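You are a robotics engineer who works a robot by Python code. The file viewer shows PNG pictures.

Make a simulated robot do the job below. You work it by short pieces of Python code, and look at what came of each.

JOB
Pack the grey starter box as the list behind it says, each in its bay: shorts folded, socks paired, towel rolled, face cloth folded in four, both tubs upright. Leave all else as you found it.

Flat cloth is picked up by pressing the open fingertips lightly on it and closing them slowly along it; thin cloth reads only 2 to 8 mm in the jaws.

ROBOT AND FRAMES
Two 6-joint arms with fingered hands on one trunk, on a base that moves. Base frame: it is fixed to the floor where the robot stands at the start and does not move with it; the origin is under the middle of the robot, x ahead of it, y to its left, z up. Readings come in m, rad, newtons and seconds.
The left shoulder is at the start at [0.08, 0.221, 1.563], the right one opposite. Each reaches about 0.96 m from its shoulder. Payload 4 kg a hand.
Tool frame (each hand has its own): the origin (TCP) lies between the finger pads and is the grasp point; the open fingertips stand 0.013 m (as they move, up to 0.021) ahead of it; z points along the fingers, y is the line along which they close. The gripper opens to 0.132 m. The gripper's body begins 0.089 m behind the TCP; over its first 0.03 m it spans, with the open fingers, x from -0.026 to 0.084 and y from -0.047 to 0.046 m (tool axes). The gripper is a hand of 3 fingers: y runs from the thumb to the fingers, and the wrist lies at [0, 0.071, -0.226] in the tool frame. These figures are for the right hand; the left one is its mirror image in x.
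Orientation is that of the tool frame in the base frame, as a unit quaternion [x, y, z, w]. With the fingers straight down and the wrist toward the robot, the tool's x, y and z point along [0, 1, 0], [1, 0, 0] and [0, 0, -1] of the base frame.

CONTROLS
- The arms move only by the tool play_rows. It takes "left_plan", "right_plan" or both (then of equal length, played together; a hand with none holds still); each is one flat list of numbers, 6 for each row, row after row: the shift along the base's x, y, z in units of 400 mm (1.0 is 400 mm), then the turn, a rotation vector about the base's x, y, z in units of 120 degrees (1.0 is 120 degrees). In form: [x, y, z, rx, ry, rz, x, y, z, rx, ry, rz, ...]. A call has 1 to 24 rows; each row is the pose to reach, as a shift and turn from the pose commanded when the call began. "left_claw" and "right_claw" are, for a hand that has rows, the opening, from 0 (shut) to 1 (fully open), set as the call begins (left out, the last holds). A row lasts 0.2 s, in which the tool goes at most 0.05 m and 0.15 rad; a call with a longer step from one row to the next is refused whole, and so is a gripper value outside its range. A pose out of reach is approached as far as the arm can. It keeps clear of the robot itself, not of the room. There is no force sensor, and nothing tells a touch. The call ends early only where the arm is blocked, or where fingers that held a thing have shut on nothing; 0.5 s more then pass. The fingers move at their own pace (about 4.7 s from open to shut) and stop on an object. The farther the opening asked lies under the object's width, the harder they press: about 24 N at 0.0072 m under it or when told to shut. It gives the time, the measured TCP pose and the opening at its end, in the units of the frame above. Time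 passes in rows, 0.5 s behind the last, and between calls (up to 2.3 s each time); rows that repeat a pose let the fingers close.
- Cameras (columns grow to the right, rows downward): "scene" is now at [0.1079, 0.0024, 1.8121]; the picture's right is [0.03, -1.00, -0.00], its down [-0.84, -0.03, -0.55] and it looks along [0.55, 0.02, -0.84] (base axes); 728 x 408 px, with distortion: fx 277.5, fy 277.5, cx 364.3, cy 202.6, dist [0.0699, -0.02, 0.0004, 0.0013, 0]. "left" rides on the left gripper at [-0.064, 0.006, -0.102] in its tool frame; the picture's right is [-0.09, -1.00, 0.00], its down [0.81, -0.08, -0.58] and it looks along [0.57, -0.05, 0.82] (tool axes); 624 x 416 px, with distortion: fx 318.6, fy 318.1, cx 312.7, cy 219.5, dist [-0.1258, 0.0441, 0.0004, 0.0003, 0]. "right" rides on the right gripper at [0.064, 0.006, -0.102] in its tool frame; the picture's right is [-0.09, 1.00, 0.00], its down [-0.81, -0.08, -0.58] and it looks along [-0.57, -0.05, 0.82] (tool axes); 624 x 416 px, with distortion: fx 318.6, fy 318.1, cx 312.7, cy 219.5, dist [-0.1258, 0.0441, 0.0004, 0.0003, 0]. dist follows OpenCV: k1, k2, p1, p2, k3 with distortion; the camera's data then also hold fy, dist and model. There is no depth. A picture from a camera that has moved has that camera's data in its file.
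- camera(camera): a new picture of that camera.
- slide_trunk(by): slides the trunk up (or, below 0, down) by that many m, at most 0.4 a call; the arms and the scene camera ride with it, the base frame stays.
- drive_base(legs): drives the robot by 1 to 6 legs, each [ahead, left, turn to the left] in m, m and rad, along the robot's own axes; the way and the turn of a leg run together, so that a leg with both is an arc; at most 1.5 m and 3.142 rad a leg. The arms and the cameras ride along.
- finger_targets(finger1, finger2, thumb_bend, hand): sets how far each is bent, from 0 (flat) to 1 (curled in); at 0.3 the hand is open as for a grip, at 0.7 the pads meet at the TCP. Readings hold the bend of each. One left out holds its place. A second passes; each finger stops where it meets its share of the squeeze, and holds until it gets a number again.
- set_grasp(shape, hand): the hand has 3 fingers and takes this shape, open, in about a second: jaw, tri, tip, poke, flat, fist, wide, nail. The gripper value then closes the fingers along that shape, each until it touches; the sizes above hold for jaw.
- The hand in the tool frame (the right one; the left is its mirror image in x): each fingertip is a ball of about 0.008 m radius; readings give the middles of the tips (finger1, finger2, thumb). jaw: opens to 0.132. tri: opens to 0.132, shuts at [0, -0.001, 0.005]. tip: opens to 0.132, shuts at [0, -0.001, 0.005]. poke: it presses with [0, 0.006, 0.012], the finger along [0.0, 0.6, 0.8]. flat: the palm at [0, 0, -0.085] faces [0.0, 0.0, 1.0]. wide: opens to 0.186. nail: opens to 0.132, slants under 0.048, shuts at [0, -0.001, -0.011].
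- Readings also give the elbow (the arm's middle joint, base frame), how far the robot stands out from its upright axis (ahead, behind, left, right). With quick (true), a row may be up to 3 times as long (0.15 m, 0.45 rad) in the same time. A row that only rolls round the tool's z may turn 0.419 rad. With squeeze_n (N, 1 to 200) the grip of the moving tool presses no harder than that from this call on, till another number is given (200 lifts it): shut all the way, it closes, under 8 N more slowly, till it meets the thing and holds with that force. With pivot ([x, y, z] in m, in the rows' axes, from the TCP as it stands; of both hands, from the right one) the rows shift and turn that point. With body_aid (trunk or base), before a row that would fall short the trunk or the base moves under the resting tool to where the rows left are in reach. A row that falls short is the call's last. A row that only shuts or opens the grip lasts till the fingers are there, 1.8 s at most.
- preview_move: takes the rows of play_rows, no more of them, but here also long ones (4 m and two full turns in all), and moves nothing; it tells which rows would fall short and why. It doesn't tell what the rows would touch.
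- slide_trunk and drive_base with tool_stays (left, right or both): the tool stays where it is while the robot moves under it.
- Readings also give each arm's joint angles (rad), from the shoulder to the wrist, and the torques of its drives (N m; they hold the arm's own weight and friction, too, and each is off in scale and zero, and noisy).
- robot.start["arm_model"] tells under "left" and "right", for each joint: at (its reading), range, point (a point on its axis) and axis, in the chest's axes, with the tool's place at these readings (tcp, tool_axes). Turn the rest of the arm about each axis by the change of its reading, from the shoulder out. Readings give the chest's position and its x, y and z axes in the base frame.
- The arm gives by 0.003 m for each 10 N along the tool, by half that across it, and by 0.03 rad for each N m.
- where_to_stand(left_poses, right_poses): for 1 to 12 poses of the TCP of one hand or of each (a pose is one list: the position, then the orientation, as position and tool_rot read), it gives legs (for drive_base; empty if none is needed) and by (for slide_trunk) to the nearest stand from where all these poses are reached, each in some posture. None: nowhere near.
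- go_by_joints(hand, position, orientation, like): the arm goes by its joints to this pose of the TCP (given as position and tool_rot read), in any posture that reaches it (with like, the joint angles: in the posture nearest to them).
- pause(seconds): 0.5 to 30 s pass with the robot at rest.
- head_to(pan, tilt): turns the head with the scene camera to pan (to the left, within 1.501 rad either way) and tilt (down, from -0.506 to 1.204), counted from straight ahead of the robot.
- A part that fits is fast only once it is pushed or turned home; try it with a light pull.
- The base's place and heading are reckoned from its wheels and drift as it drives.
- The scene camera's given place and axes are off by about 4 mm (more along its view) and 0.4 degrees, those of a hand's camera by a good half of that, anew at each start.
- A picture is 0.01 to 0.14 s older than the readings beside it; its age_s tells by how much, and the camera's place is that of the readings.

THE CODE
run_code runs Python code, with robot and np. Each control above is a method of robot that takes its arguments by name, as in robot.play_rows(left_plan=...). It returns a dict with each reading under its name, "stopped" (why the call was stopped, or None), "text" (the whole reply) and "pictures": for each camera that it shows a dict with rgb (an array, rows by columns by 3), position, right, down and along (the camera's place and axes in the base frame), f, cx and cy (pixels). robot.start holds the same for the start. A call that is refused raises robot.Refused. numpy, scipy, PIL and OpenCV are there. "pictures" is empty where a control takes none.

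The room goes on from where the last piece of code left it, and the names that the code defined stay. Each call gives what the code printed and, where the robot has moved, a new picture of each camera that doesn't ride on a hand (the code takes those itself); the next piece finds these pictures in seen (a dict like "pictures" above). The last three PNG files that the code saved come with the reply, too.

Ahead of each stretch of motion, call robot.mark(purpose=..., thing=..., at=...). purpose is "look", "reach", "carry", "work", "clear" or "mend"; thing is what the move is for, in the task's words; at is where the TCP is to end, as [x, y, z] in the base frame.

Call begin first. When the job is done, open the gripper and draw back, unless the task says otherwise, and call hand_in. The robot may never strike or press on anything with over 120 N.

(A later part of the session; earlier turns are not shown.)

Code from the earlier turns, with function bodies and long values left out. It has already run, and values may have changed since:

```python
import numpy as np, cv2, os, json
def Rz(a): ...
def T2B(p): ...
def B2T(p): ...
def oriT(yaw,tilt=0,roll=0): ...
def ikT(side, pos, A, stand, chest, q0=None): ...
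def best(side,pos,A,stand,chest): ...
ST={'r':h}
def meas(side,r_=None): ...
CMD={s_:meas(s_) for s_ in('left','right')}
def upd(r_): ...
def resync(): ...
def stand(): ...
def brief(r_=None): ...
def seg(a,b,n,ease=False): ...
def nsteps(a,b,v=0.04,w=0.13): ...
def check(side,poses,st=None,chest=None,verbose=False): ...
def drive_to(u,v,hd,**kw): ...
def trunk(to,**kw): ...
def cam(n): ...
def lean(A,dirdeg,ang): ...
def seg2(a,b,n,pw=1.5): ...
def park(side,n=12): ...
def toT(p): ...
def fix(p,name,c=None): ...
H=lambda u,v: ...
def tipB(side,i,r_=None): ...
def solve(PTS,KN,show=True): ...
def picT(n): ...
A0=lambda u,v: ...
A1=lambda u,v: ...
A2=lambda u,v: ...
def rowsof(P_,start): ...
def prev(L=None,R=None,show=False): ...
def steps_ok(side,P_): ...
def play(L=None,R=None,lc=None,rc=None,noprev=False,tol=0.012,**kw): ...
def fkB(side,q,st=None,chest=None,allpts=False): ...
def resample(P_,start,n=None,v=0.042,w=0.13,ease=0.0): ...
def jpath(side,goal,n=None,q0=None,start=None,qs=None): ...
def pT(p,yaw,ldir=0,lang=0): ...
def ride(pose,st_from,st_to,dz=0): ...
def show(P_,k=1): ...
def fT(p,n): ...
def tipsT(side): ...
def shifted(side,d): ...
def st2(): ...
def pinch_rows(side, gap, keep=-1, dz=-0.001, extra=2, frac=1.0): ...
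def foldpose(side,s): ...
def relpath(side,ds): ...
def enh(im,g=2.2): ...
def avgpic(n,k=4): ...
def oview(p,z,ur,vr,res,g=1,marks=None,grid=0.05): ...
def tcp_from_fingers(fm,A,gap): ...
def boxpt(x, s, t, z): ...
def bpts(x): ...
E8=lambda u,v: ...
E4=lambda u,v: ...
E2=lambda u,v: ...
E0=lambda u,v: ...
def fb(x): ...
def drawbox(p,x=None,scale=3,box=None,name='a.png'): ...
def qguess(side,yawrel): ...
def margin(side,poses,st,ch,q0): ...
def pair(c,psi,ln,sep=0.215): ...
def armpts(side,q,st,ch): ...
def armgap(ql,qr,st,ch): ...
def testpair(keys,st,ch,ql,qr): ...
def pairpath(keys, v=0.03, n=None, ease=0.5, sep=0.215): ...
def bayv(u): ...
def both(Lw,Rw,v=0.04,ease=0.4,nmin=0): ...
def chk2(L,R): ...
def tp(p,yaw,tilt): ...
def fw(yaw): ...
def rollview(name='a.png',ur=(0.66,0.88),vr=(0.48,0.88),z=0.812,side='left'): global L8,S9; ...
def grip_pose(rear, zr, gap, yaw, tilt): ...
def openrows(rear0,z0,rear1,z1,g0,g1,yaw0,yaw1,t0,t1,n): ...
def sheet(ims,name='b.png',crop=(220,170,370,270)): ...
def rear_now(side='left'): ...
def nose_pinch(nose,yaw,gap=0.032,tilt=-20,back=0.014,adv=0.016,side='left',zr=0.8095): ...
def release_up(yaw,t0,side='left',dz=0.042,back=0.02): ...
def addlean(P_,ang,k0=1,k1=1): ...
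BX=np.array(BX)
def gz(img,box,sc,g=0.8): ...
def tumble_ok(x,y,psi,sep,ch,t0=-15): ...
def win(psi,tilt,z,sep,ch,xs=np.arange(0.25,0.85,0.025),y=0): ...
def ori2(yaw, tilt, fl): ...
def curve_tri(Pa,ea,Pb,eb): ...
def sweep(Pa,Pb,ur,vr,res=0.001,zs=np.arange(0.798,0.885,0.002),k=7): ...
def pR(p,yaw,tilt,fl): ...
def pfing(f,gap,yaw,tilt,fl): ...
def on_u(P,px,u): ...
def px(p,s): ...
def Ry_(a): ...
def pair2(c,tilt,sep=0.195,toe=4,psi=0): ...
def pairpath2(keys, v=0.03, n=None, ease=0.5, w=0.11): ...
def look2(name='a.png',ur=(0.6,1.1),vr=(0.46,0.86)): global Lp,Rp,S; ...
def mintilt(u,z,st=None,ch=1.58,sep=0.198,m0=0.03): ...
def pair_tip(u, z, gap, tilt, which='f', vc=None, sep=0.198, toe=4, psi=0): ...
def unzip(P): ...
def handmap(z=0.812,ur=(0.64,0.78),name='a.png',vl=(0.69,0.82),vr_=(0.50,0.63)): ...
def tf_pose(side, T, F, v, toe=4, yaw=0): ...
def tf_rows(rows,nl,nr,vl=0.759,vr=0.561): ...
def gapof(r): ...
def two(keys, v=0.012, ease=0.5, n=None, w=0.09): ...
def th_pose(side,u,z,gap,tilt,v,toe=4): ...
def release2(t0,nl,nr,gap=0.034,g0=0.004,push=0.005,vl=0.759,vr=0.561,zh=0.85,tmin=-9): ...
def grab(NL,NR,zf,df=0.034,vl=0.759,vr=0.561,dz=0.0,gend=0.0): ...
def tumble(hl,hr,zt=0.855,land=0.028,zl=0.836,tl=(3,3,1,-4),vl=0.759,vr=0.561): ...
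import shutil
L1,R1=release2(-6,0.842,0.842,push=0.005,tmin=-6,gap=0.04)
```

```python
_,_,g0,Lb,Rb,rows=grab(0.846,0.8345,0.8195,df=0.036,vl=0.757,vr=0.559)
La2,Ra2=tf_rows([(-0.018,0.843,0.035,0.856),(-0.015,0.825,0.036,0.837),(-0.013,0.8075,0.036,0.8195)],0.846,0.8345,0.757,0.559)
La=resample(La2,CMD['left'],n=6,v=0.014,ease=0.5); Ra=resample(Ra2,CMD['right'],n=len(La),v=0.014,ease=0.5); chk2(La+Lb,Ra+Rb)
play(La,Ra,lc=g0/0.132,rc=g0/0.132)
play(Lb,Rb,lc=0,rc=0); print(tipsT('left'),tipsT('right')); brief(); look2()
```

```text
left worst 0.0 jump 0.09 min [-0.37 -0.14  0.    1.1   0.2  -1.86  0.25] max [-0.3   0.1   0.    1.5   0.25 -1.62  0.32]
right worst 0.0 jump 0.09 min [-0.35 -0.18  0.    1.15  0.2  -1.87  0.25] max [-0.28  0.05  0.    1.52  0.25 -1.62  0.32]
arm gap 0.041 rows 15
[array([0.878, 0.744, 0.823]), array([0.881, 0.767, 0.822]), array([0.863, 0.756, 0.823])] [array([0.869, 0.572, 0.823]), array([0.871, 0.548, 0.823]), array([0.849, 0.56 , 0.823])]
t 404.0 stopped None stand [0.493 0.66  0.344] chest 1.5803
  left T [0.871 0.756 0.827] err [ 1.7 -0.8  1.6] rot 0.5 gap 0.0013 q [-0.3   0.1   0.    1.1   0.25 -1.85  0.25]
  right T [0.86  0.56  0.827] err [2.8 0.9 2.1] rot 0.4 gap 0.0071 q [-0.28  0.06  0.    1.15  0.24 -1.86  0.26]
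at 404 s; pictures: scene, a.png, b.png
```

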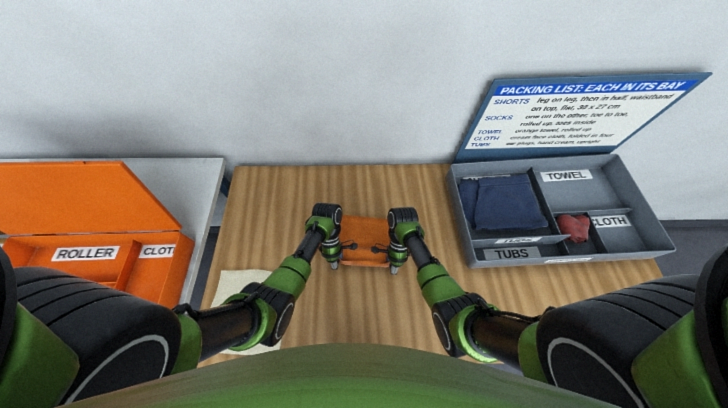

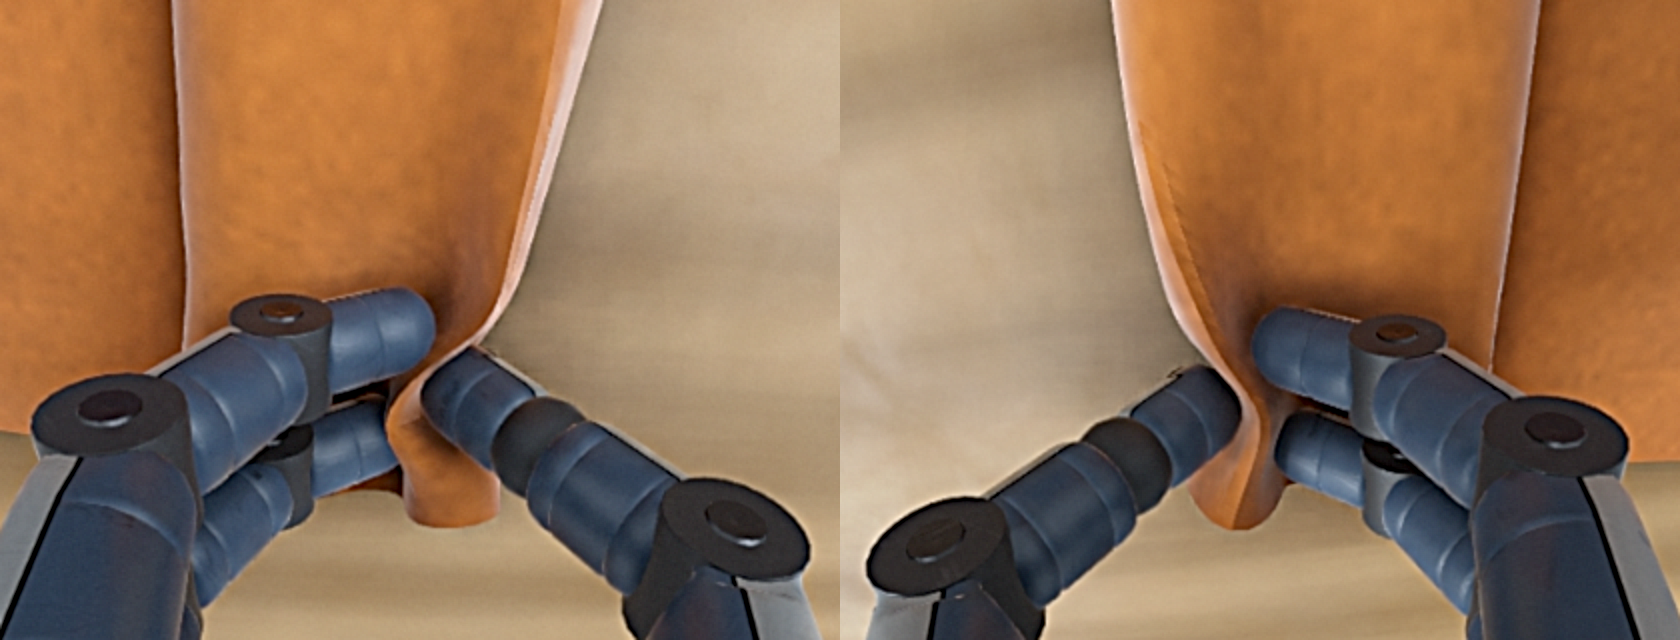

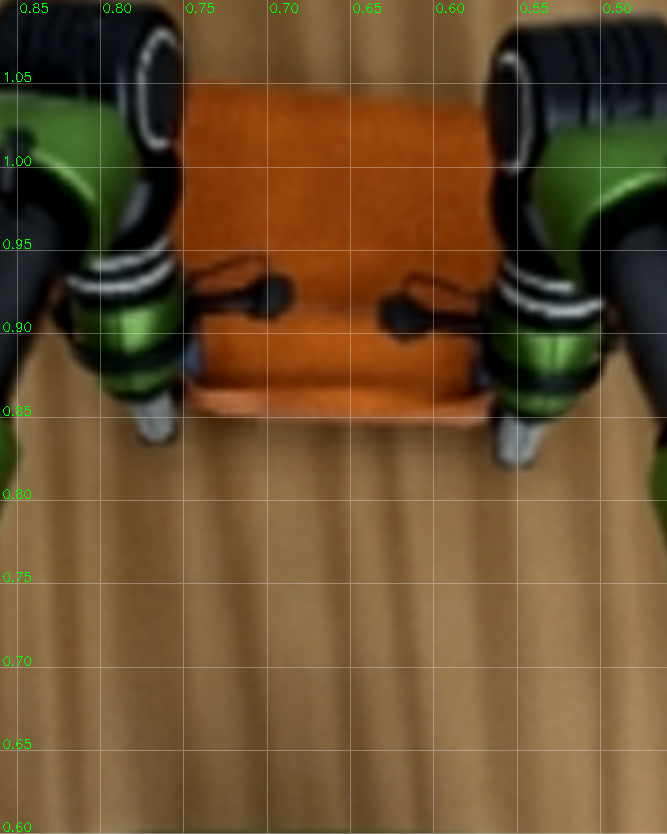

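```python
brief()
look2()
```

```text
t 404.0 stopped None stand [0.493 0.66  0.344] chest 1.5803
  left T [0.871 0.756 0.827] err [ 1.7 -0.8  1.6] rot 0.5 gap 0.0013 q [-0.3   0.1   0.    1.1   0.25 -1.85  0.25]
  right T [0.86  0.56  0.827] err [2.8 0.9 2.1] rot 0.4 gap 0.0071 q [-0.28  0.06  0.    1.15  0.24 -1.86  0.26]
at 404 s; pictures: a.png, b.png
```

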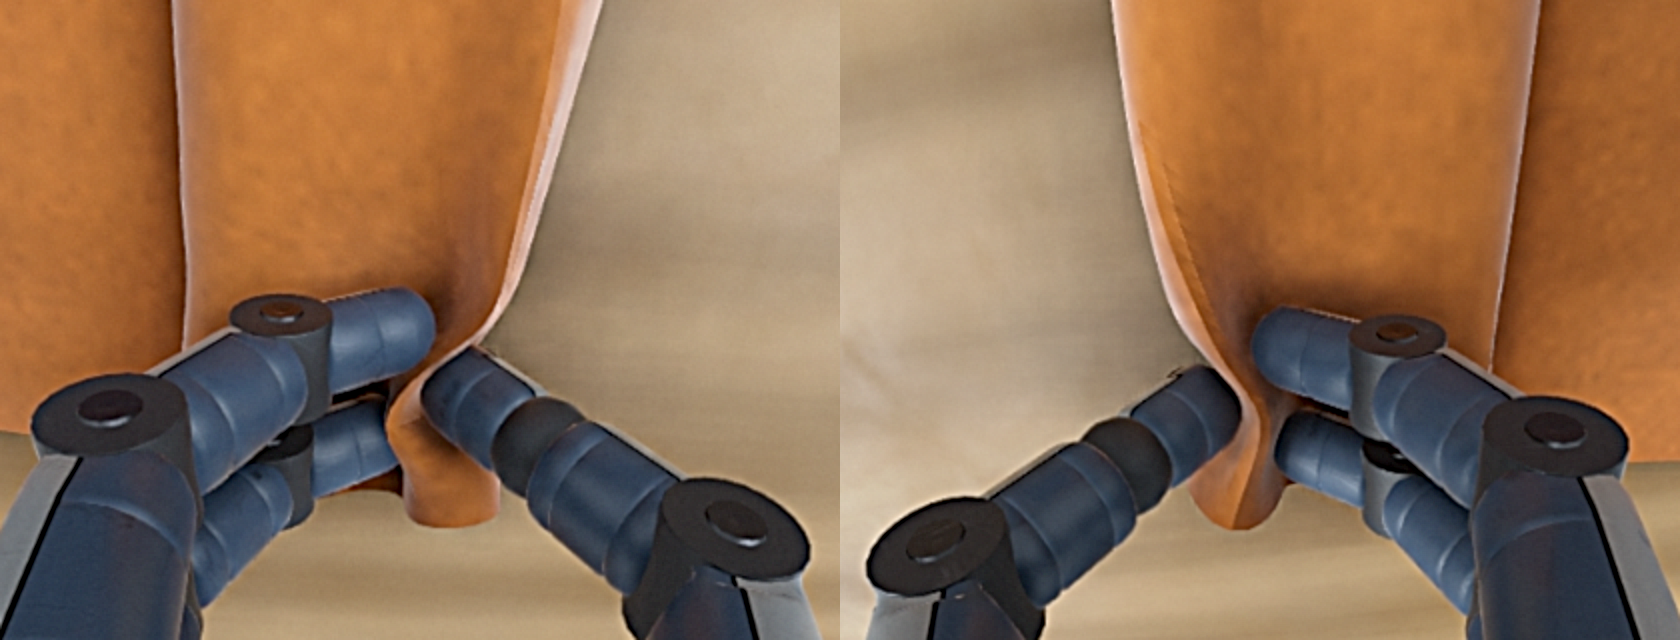

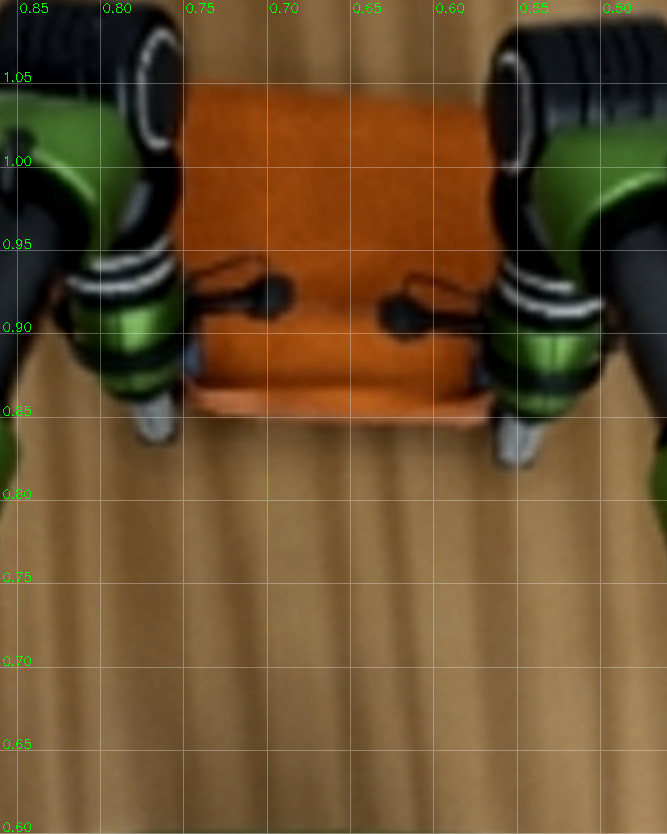

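```python
st=stand()
for u,z in((0.876,0.85),(0.916,0.868),(0.948,0.866),(0.97,0.84),(1.02,0.868),(1.045,0.84)):
    print(u,z,mintilt(u,z,st,1.58))
L1,R1=tumble(0.922,0.913,zt=0.868,land=0.048,zl=0.84,tl=(3,5,5,2),vl=0.757,vr=0.559)
chk2(L1,R1)
```

```text
0.876 0.85 -2
0.916 0.868 2
0.948 0.866 -6
0.97 0.84 -4
1.02 0.868 0
1.045 0.84 10
left worst 0.0 jump 0.08 min [-0.3   0.05  0.    0.75  0.2  -1.92  0.18] max [-0.24  0.38  0.    1.25  0.25 -1.77  0.27]
right worst 0.0 jump 0.08 min [-0.29  0.01  0.    0.84  0.2  -1.93  0.18] max [-0.22  0.33  0.    1.3   0.25 -1.8   0.27]
arm gap 0.041 rows 15
at 404 s; pictures: none, as the robot has not moved
```

```python
robot.mark(purpose="work",thing="orange towel: roll it up",at=[float(x) for x in L1[-1][0]])
play(L1,R1); brief(); look2()
print(tipsT('left'),tipsT('right'))
```

```text
t 407.5 stopped None stand [0.493 0.66  0.344] chest 1.5804
  left T [0.971 0.757 0.84 ] err [ 0.7 -0.  -0.4] rot 0.4 gap 0.0011 q [-0.24  0.39  0.    0.75  0.2  -1.77  0.18]
  right T [0.962 0.559 0.84 ] err [0.7 0.2 0. ] rot 0.2 gap 0.0073 q [-0.22  0.33  0.    0.84  0.2  -1.8   0.18]
[array([0.978, 0.745, 0.836]), array([0.981, 0.768, 0.835]), array([0.963, 0.757, 0.835])] [array([0.97 , 0.572, 0.836]), array([0.972, 0.547, 0.836]), array([0.952, 0.559, 0.836])]
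at 408 s; pictures: scene, a.png, b.png
```

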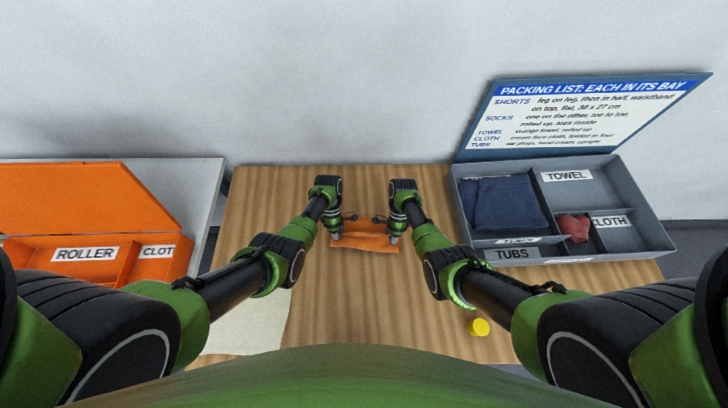

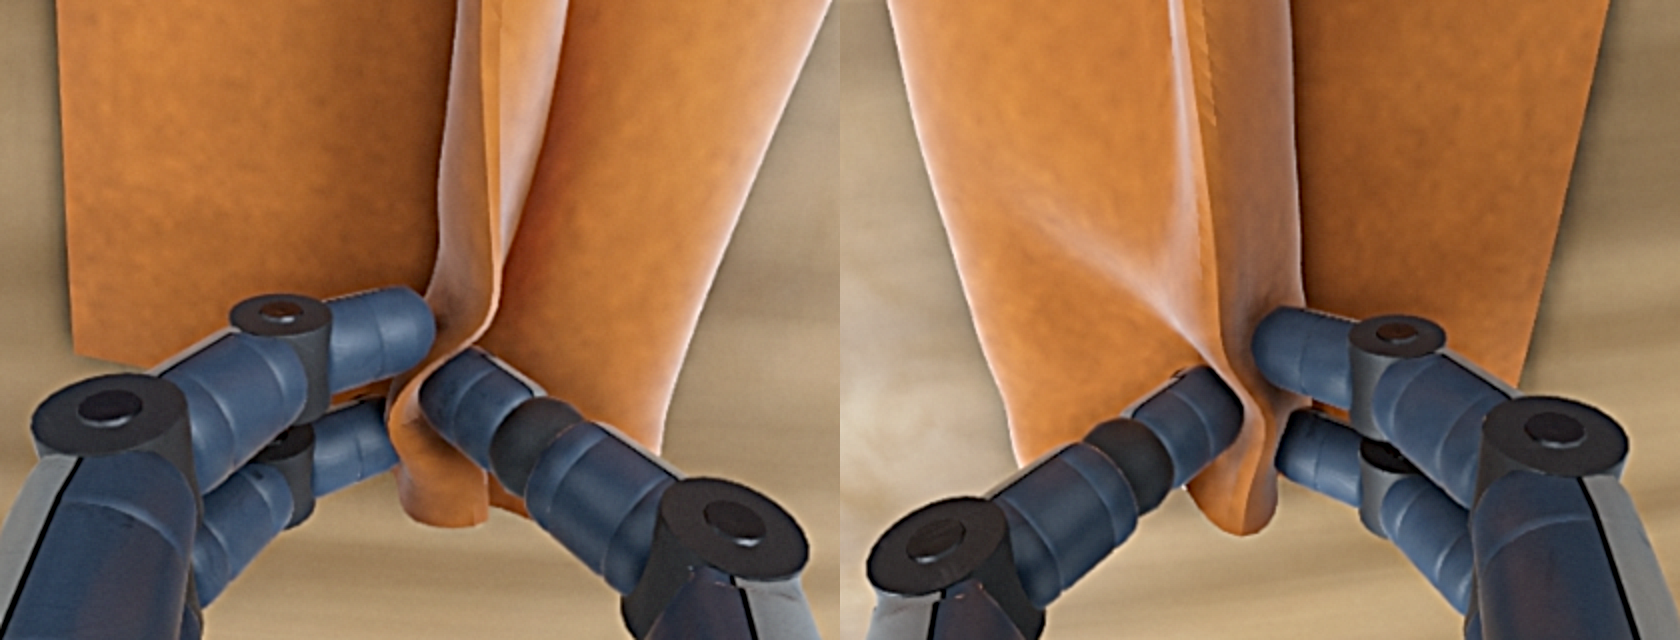

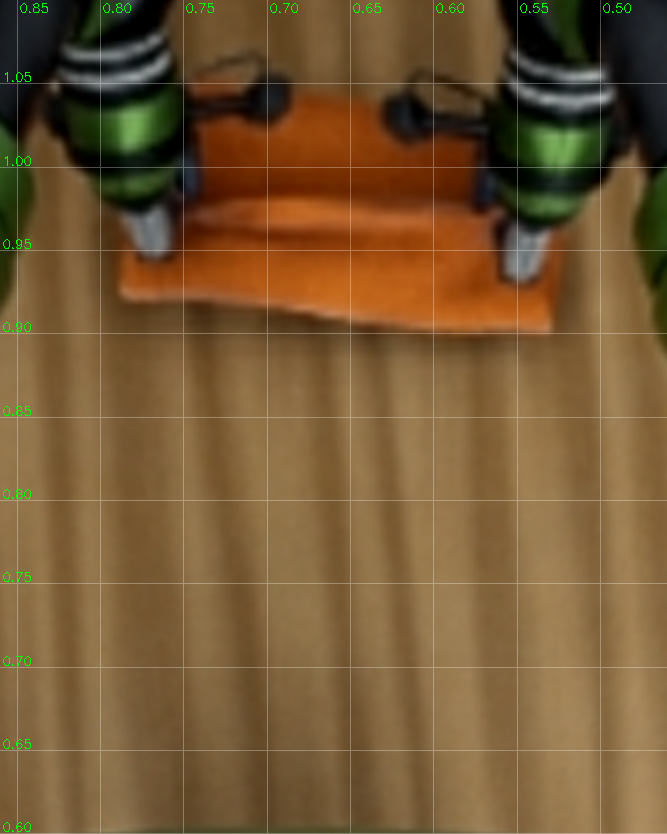

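```python
L2,R2=release2(2,0.921,0.904,gap=0.034,push=0.006,vl=0.757,vr=0.559,tmin=-2)
print(np.round([B2T(p[0]) for p in L2],3))
chk2(L2,R2)
play(L2,R2,0.034/0.132,0.034/0.132); brief(); look2(ur=(0.8,1.15))
print(tipsT('left'),tipsT('right'))
```

```text
[[0.974 0.757 0.84 ]
 [0.979 0.757 0.84 ]
 [0.984 0.757 0.842]
 [0.986 0.757 0.845]
 [0.986 0.757 0.852]
 [0.977 0.757 0.862]
 [0.963 0.757 0.867]
 [0.945 0.757 0.869]
 [0.932 0.757 0.867]
 [0.927 0.757 0.865]]
left worst 0.0 jump 0.12 min [-0.29  0.05  0.    0.76  0.17 -1.82  0.18] max [-0.24  0.38  0.    1.31  0.2  -1.74  0.26]
right worst 0.0 jump 0.11 min [-0.28 -0.01  0.    0.86  0.17 -1.83  0.19] max [-0.22  0.32  0.    1.38  0.2  -1.77  0.26]
arm gap 0.042 rows 10
t 409.9 stopped None stand [0.493 0.66  0.344] chest 1.5803
  left T [0.928 0.757 0.864] err [ 0.9 -0.3 -0.6] rot 0.1 gap 0.034 q [-0.29  0.06  0.    1.3   0.19 -1.8   0.26]
  right T [0.911 0.558 0.865] err [ 1.3 -0.5 -0.7] rot 0.1 gap 0.0347 q [-0.28  0.    0.    1.37  0.18 -1.81  0.26]
[array([0.954, 0.744, 0.865]), array([0.954, 0.769, 0.864]), array([0.904, 0.756, 0.854])] [array([0.937, 0.572, 0.866]), array([0.937, 0.547, 0.865]), array([0.887, 0.559, 0.855])]
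at 410 s; pictures: scene, a.png, b.png
```

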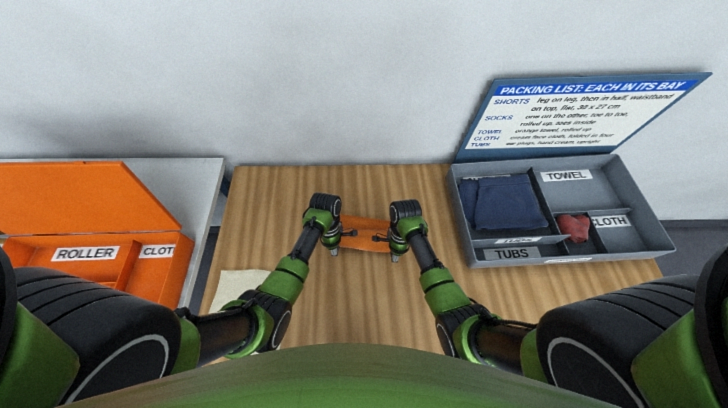

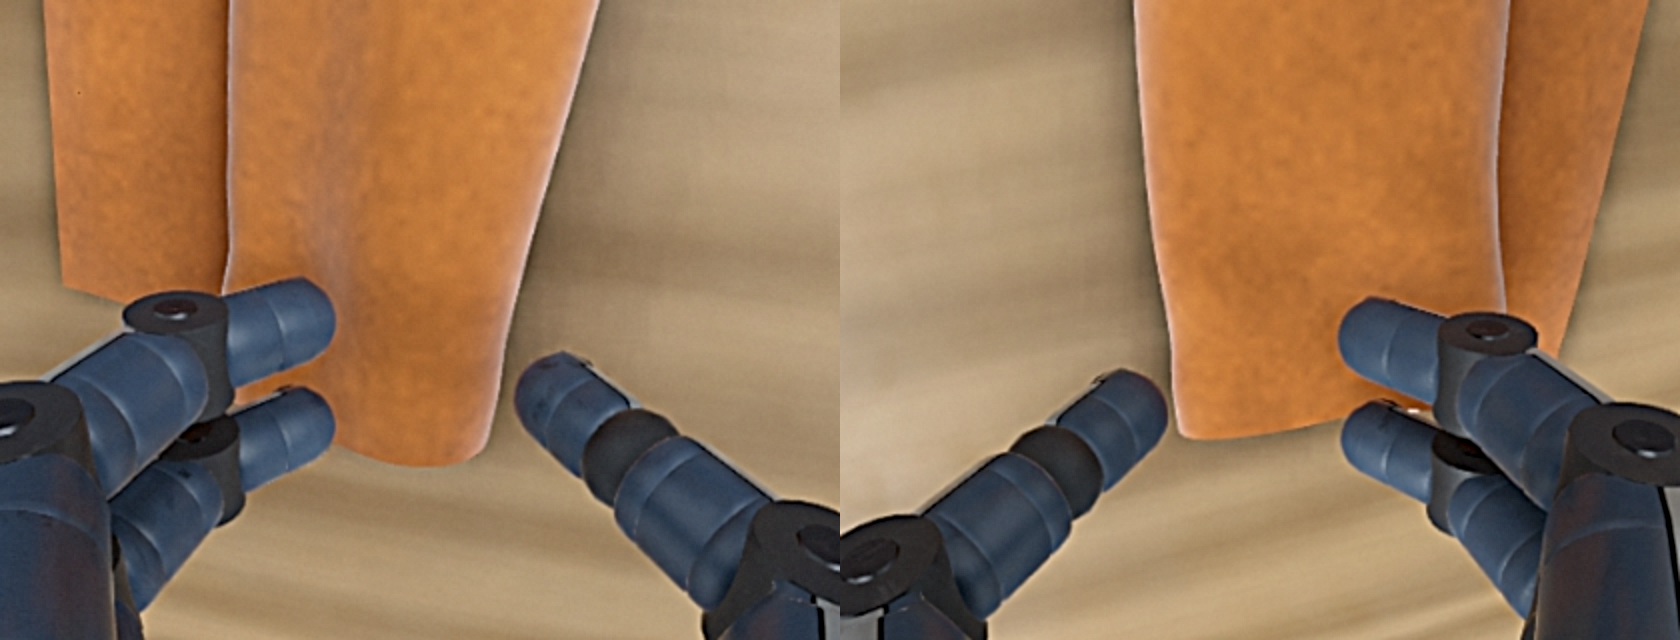

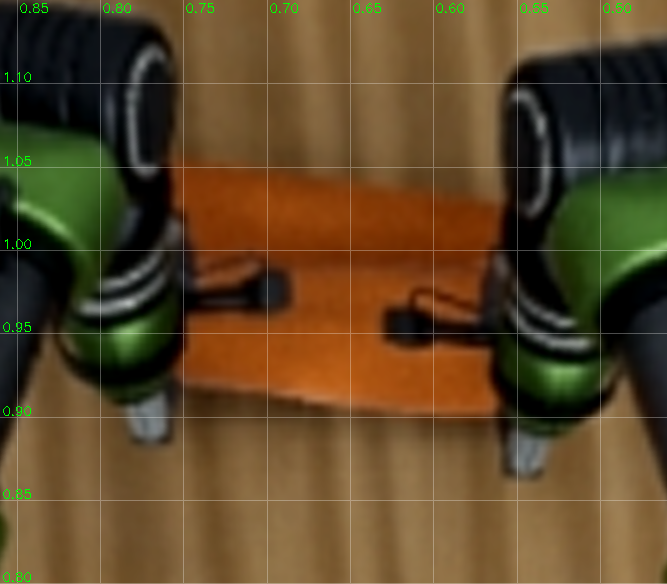

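```python
handmap(0.815,(0.87,1.08),'a.png',vl=(0.69,0.82),vr_=(0.50,0.63))
handmap(0.803,(0.87,1.08),'c.png',vl=(0.69,0.82),vr_=(0.50,0.63))
```

```text
at 410 s; pictures: a.png, c.png
```

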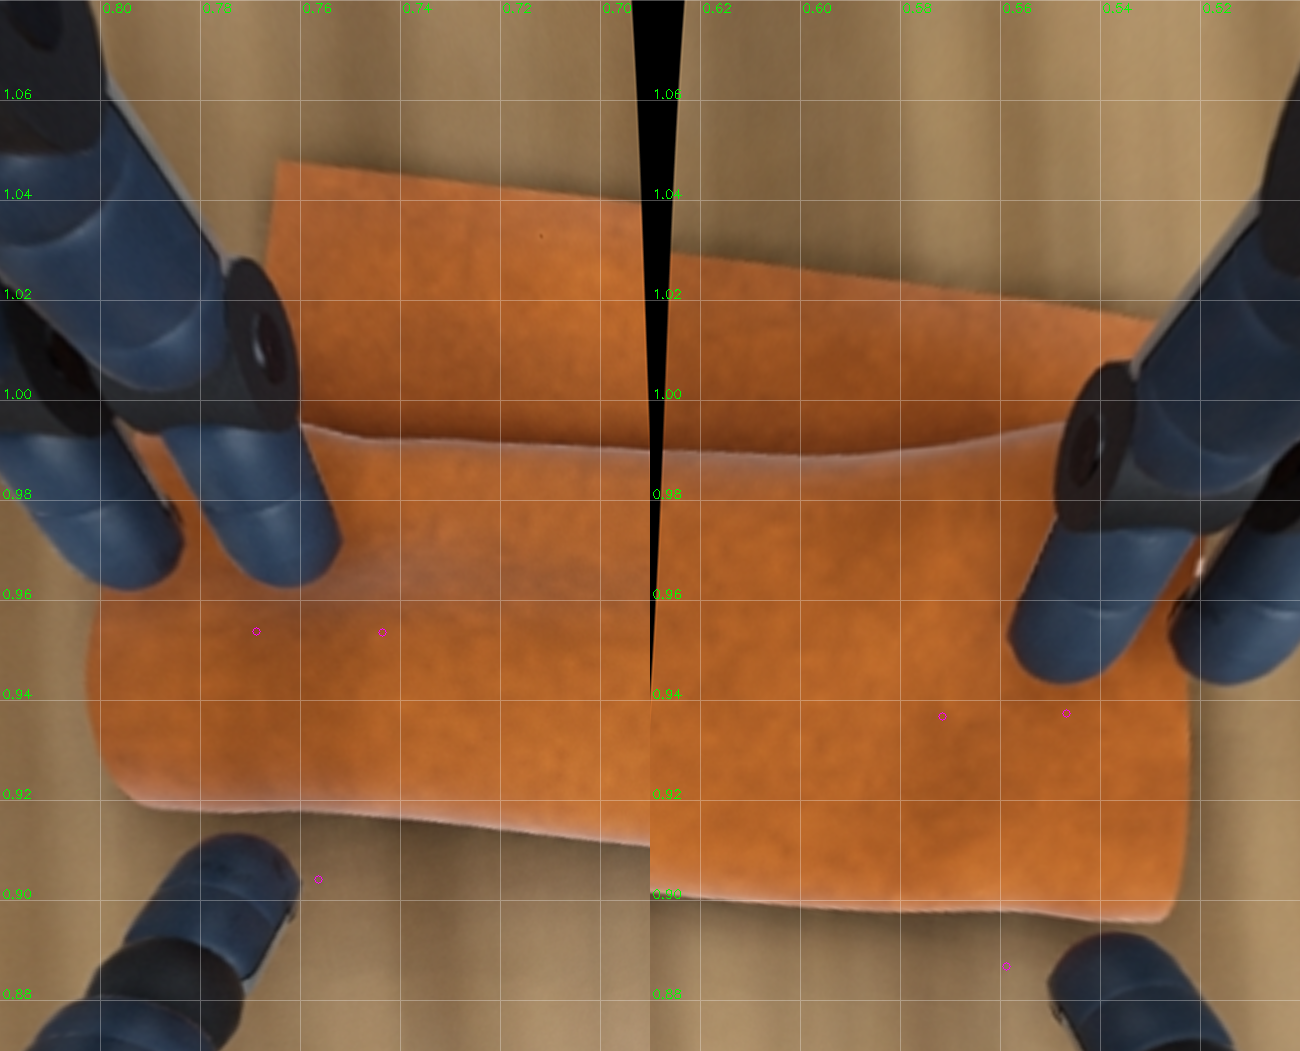

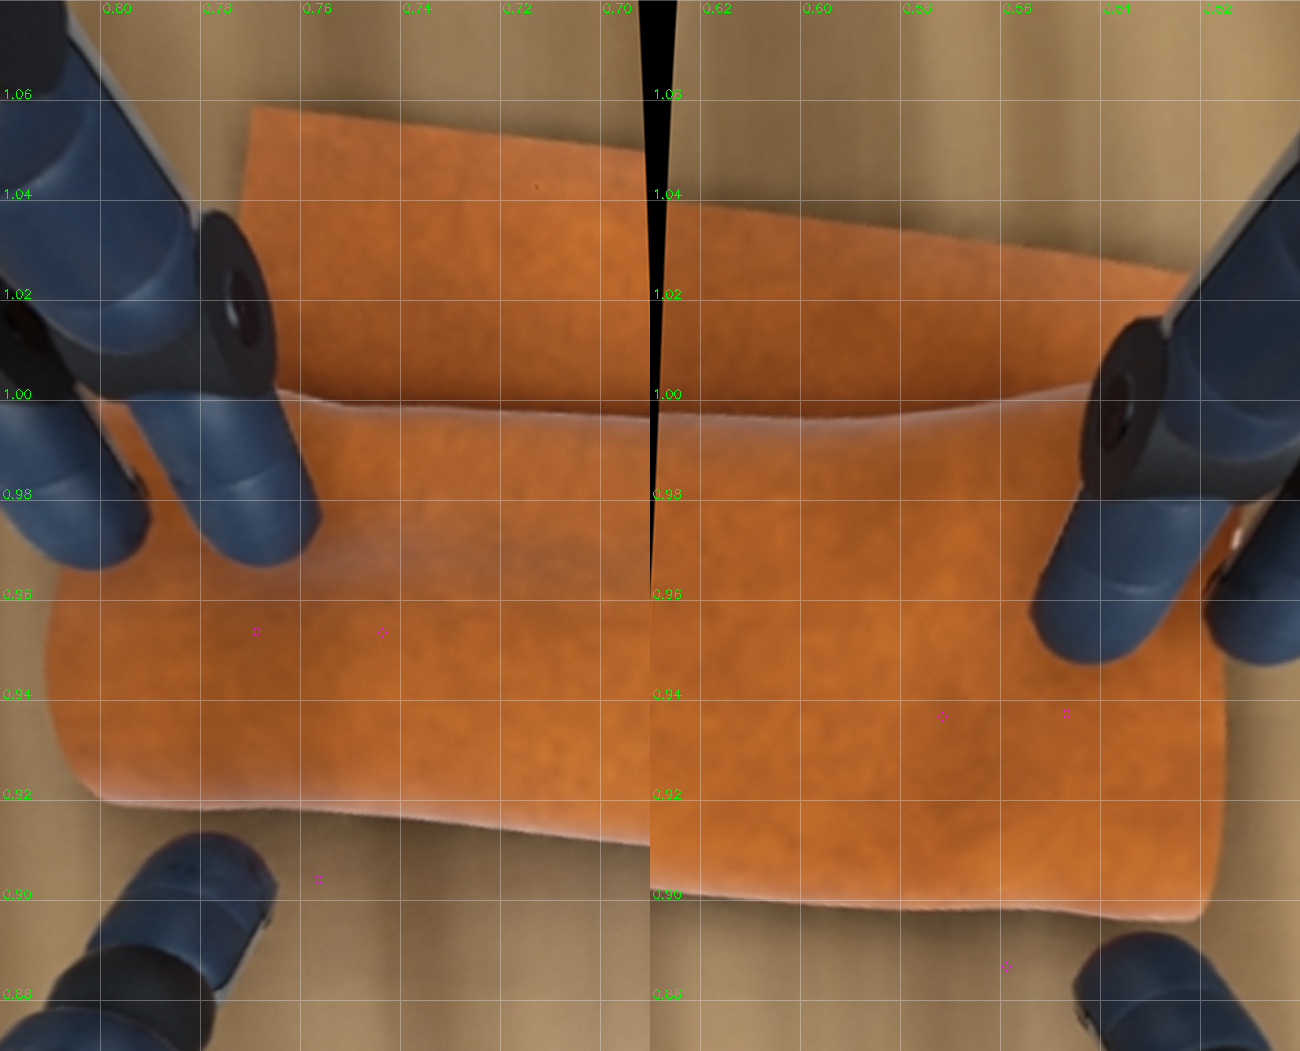

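```python
NL,NR=0.917,0.898
La,Ra,g0,Lb,Rb,rows=grab(NL,NR,0.8195,0.036,vl=0.757,vr=0.559)
La,Ra=tf_rows([(-0.018,0.843,0.035,0.856),(-0.015,0.825,0.036,0.837),(-0.013,0.8075,0.036,0.8195)],NL,NR,0.757,0.559)
La=resample(La,CMD['left'],n=6,v=0.014,ease=0.5); Ra=resample(Ra,CMD['right'],n=6,v=0.014,ease=0.5)
print(g0,len(La),len(Ra)); chk2(La+Lb,Ra+Rb)
play(La,Ra,g0/0.132,g0/0.132); brief(); look2(ur=(0.8,1.15))
print(tipsT('left'),tipsT('right'))
```

```text
0.034447993022517755 6 6
left worst 0.0 jump 0.14 min [-0.3   0.05  0.    0.76  0.17 -1.78  0.19] max [-0.25  0.34  0.    1.3   0.22 -1.61  0.26]
right worst 0.0 jump 0.12 min [-0.29 -0.01  0.    0.89  0.17 -1.82  0.2 ] max [-0.24  0.25  0.    1.37  0.22 -1.63  0.26]
arm gap 0.043 rows 15
t 411.7 stopped None stand [0.493 0.66  0.344] chest 1.5805
  left T [0.928 0.757 0.822] err [1. 0. 3.] rot 0.5 gap 0.0347 q [-0.3   0.1   0.    1.12  0.18 -1.64  0.24]
  right T [0.908 0.559 0.821] err [-0.2  0.4  2. ] rot 0.2 gap 0.0351 q [-0.28  0.04  0.    1.19  0.18 -1.65  0.24]
[array([0.954, 0.744, 0.823]), array([0.954, 0.769, 0.822]), array([0.904, 0.757, 0.811])] [array([0.933, 0.572, 0.822]), array([0.934, 0.548, 0.821]), array([0.883, 0.56 , 0.81 ])]
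at 412 s; pictures: scene, a.png, b.png
```

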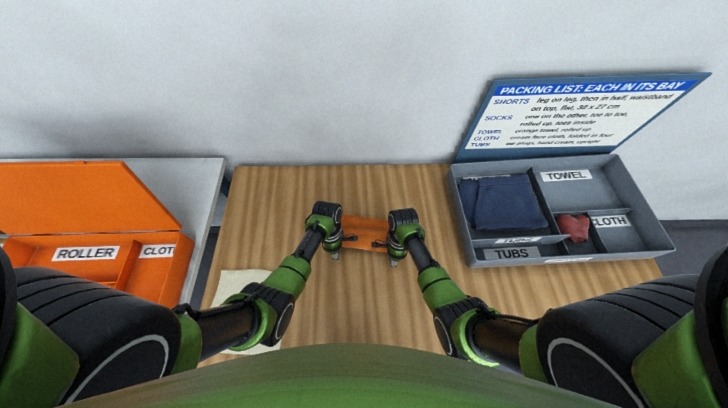

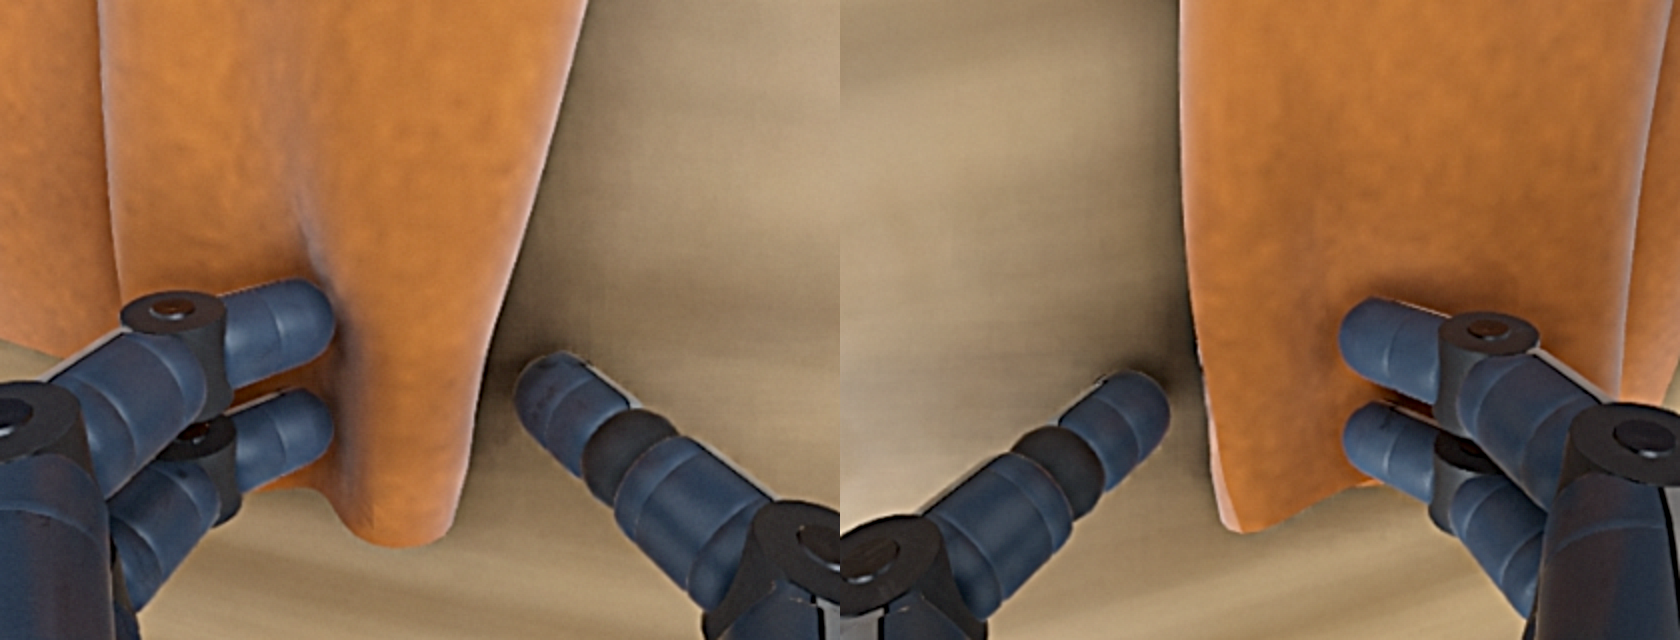

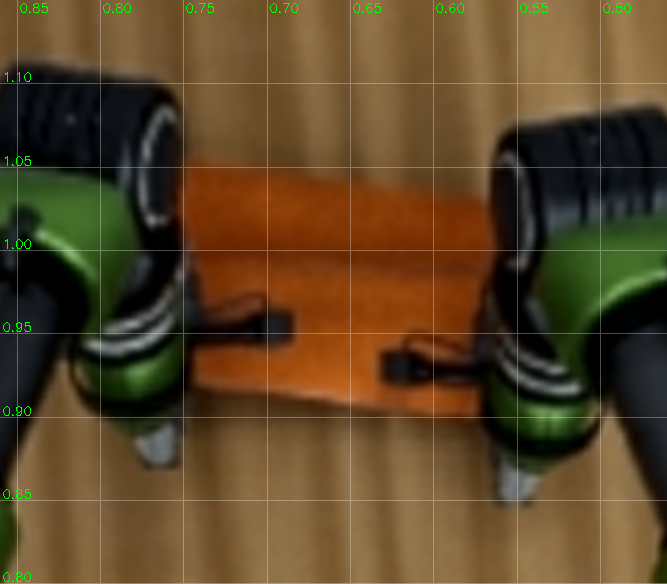

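```python
play(Lb,Rb,0,0); brief(); look2(ur=(0.8,1.15))
print(tipsT('left'),tipsT('right'))
```

```text
t 414.3 stopped None stand [0.493 0.66  0.344] chest 1.5803
  left T [0.942 0.757 0.827] err [ 1.7 -0.3  1.7] rot 0.4 gap 0.0128 q [-0.25  0.34  0.    0.77  0.22 -1.77  0.19]
  right T [0.922 0.559 0.826] err [1.2 0.4 1.2] rot 0.5 gap 0.0002 q [-0.24  0.25  0.    0.9   0.21 -1.81  0.2 ]
[array([0.956, 0.744, 0.825]), array([0.957, 0.768, 0.823]), array([0.932, 0.756, 0.823])] [array([0.93 , 0.572, 0.823]), array([0.93 , 0.548, 0.82 ]), array([0.914, 0.56 , 0.822])]
at 415 s; pictures: scene, a.png, b.png
```

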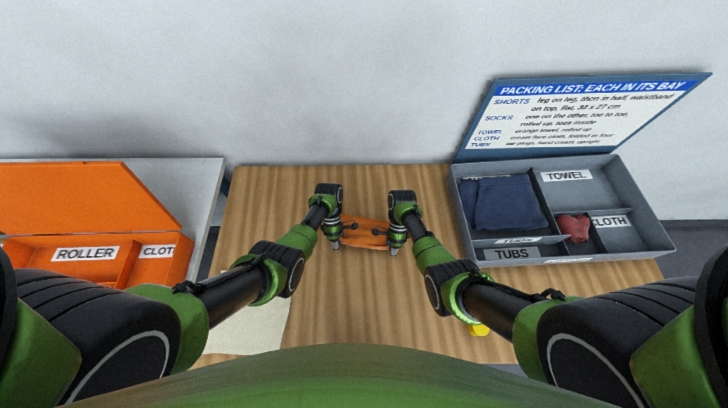

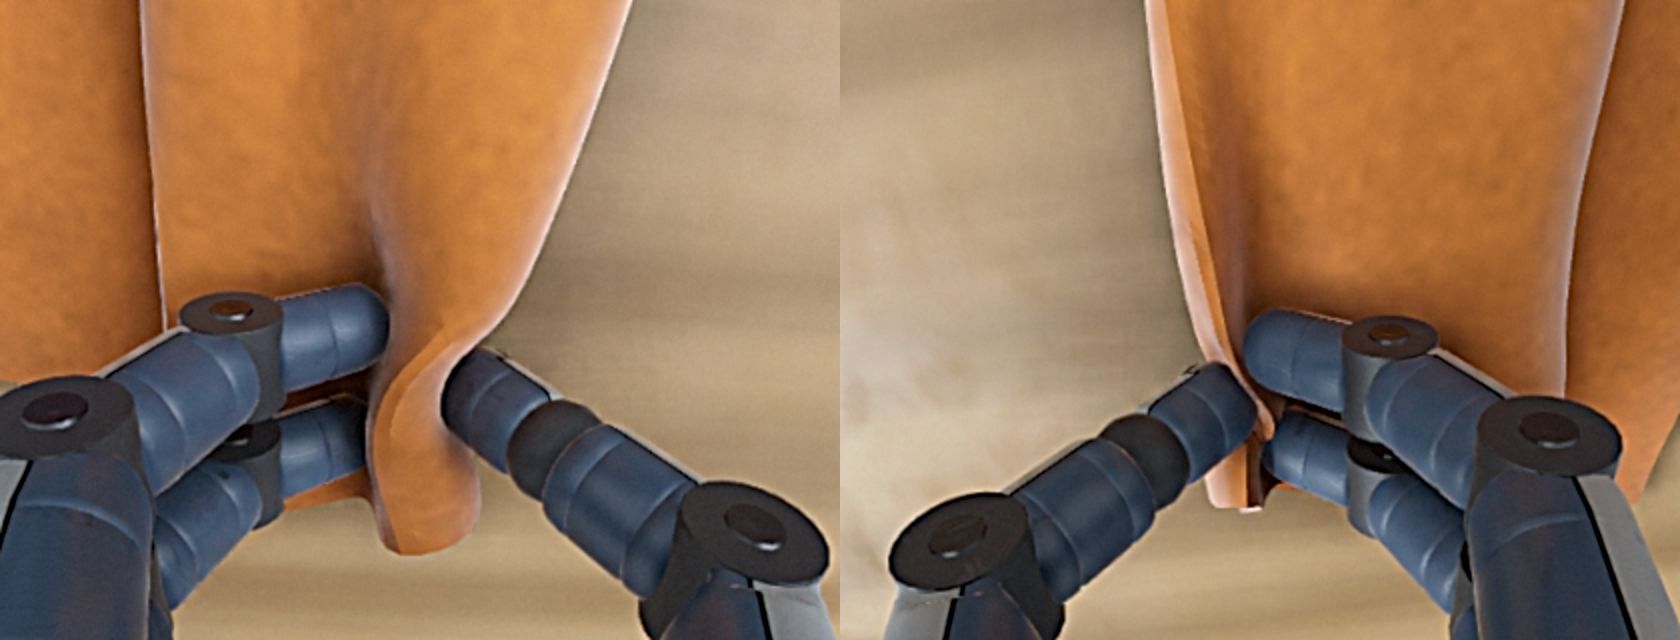

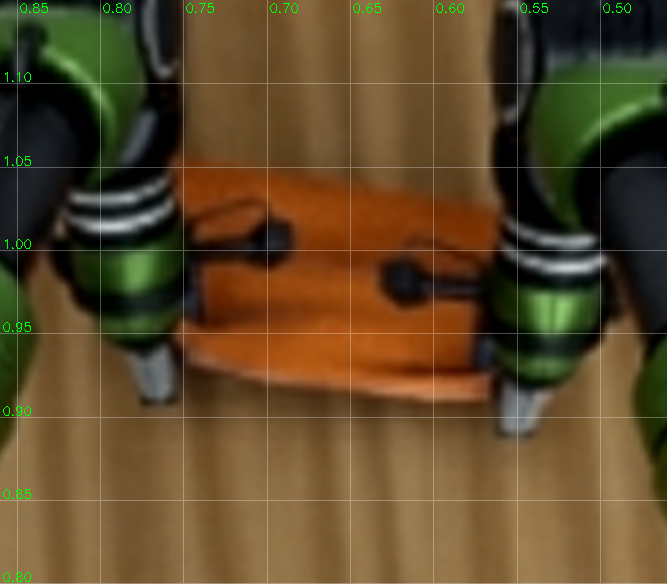

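```python
L1,R1=tumble(0.993,0.986,zt=0.870,land=0.048,zl=0.841,tl=(3,5,8,13),vl=0.757,vr=0.559)
chk2(L1,R1)
robot.mark(purpose="work",thing="orange towel: roll it up",at=[float(x) for x in L1[-1][0]])
play(L1,R1); brief(); look2(ur=(0.8,1.15))
print(tipsT('left'),tipsT('right'))
```

```text
left worst 0.0 jump 0.06 min [-0.25  0.25  0.    0.62  0.15 -1.86  0.15] max [-0.23  0.48  0.    0.98  0.21 -1.56  0.22]
right worst 0.0 jump 0.05 min [-0.24  0.18  0.    0.71  0.15 -1.88  0.15] max [-0.21  0.43  0.    1.08  0.22 -1.59  0.22]
arm gap 0.041 rows 17
t 418.6 stopped None stand [0.493 0.66  0.344] chest 1.5803
  left T [1.042 0.757 0.84 ] err [ 1.5 -0.4 -1.1] rot 0.3 gap 0.0126 q [-0.23  0.5   0.    0.58  0.16 -1.54  0.15]
  right T [1.035 0.559 0.841] err [ 1.1  0.2 -0.4] rot 0.3 gap 0.0004 q [-0.21  0.43  0.    0.71  0.15 -1.59  0.15]
[array([1.059, 0.745, 0.838]), array([1.059, 0.768, 0.839]), array([1.035, 0.757, 0.835])] [array([1.043, 0.572, 0.839]), array([1.044, 0.548, 0.836]), array([1.029, 0.559, 0.836])]
at 419 s; pictures: scene, a.png, b.png
```

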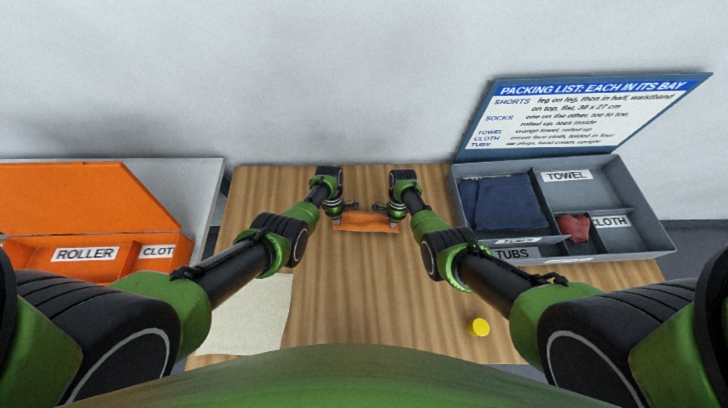

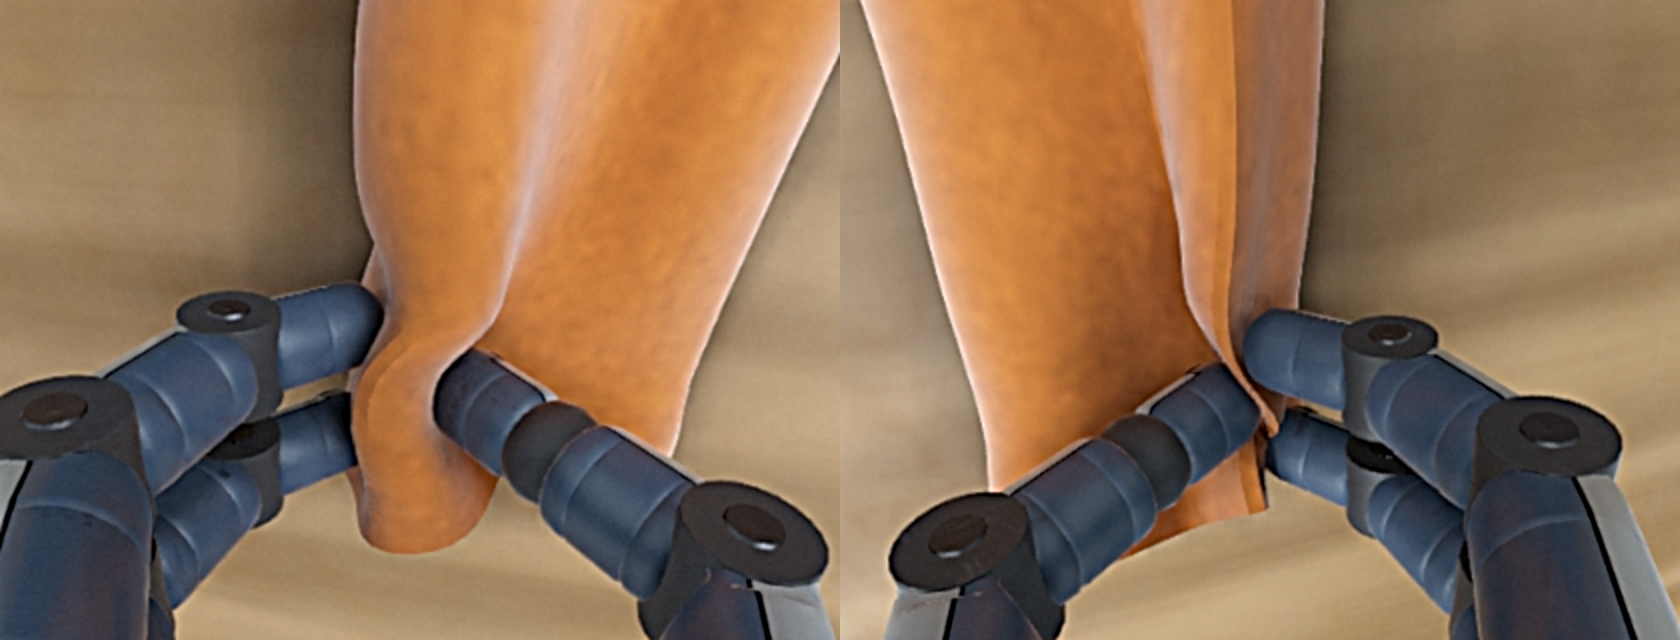

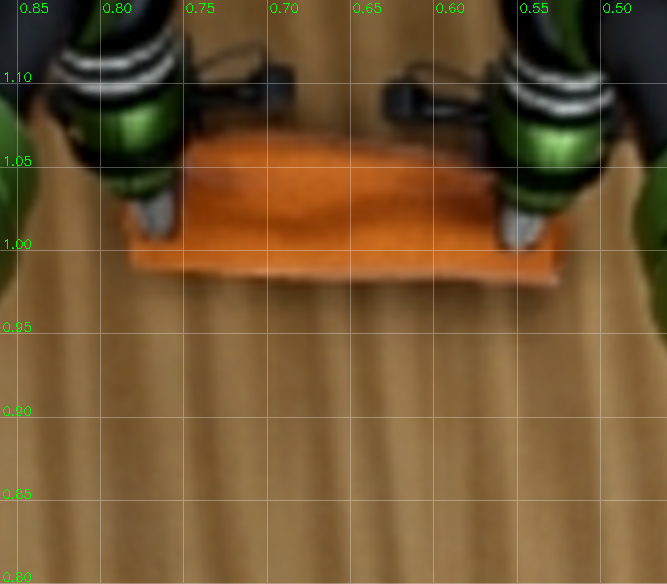

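```python
print(BX)
for s,t in((0.347,0.178),(0.649,0.178),(0.347,0.391),(0.649,0.391),(0.498,0.24),(0.564,0.089),(0.1,0.036),(0.25,0.036)): print(s,t,np.round(boxpt(BX,s,t,0.83),3))
r=ST['r']; print({k:v for k,v in r.items() if 'stand' in k or 'out' in k or 'elbow' in k})
```

```text
[0.865 0.288 0.065 0.649 0.391 0.898 0.843 0.888 0.347 0.073 0.178 0.479]
0.347 0.178 [ 1.065 -0.046  0.83 ]
0.649 0.178 [ 1.085 -0.348  0.83 ]
0.347 0.391 [ 1.278 -0.033  0.83 ]
0.649 0.391 [ 1.297 -0.334  0.83 ]
0.498 0.24 [ 1.137 -0.193  0.83 ]
0.564 0.089 [ 0.99  -0.269  0.83 ]
0.1 0.036 [0.907 0.191 0.83 ]
0.25 0.036 [0.917 0.041 0.83 ]
{'left_elbow': [0.487, 1.035, 1.27], 'right_elbow': [0.578, 0.692, 1.256], "left joints allow a turn about the tool's z of": [3.142, -2.618], "right joints allow a turn about the tool's z of": [2.618, -3.142], 'stands out': [0.63, 0.29, 0.31, 0.31]}
at 419 s; pictures: none, as the robot has not moved
```

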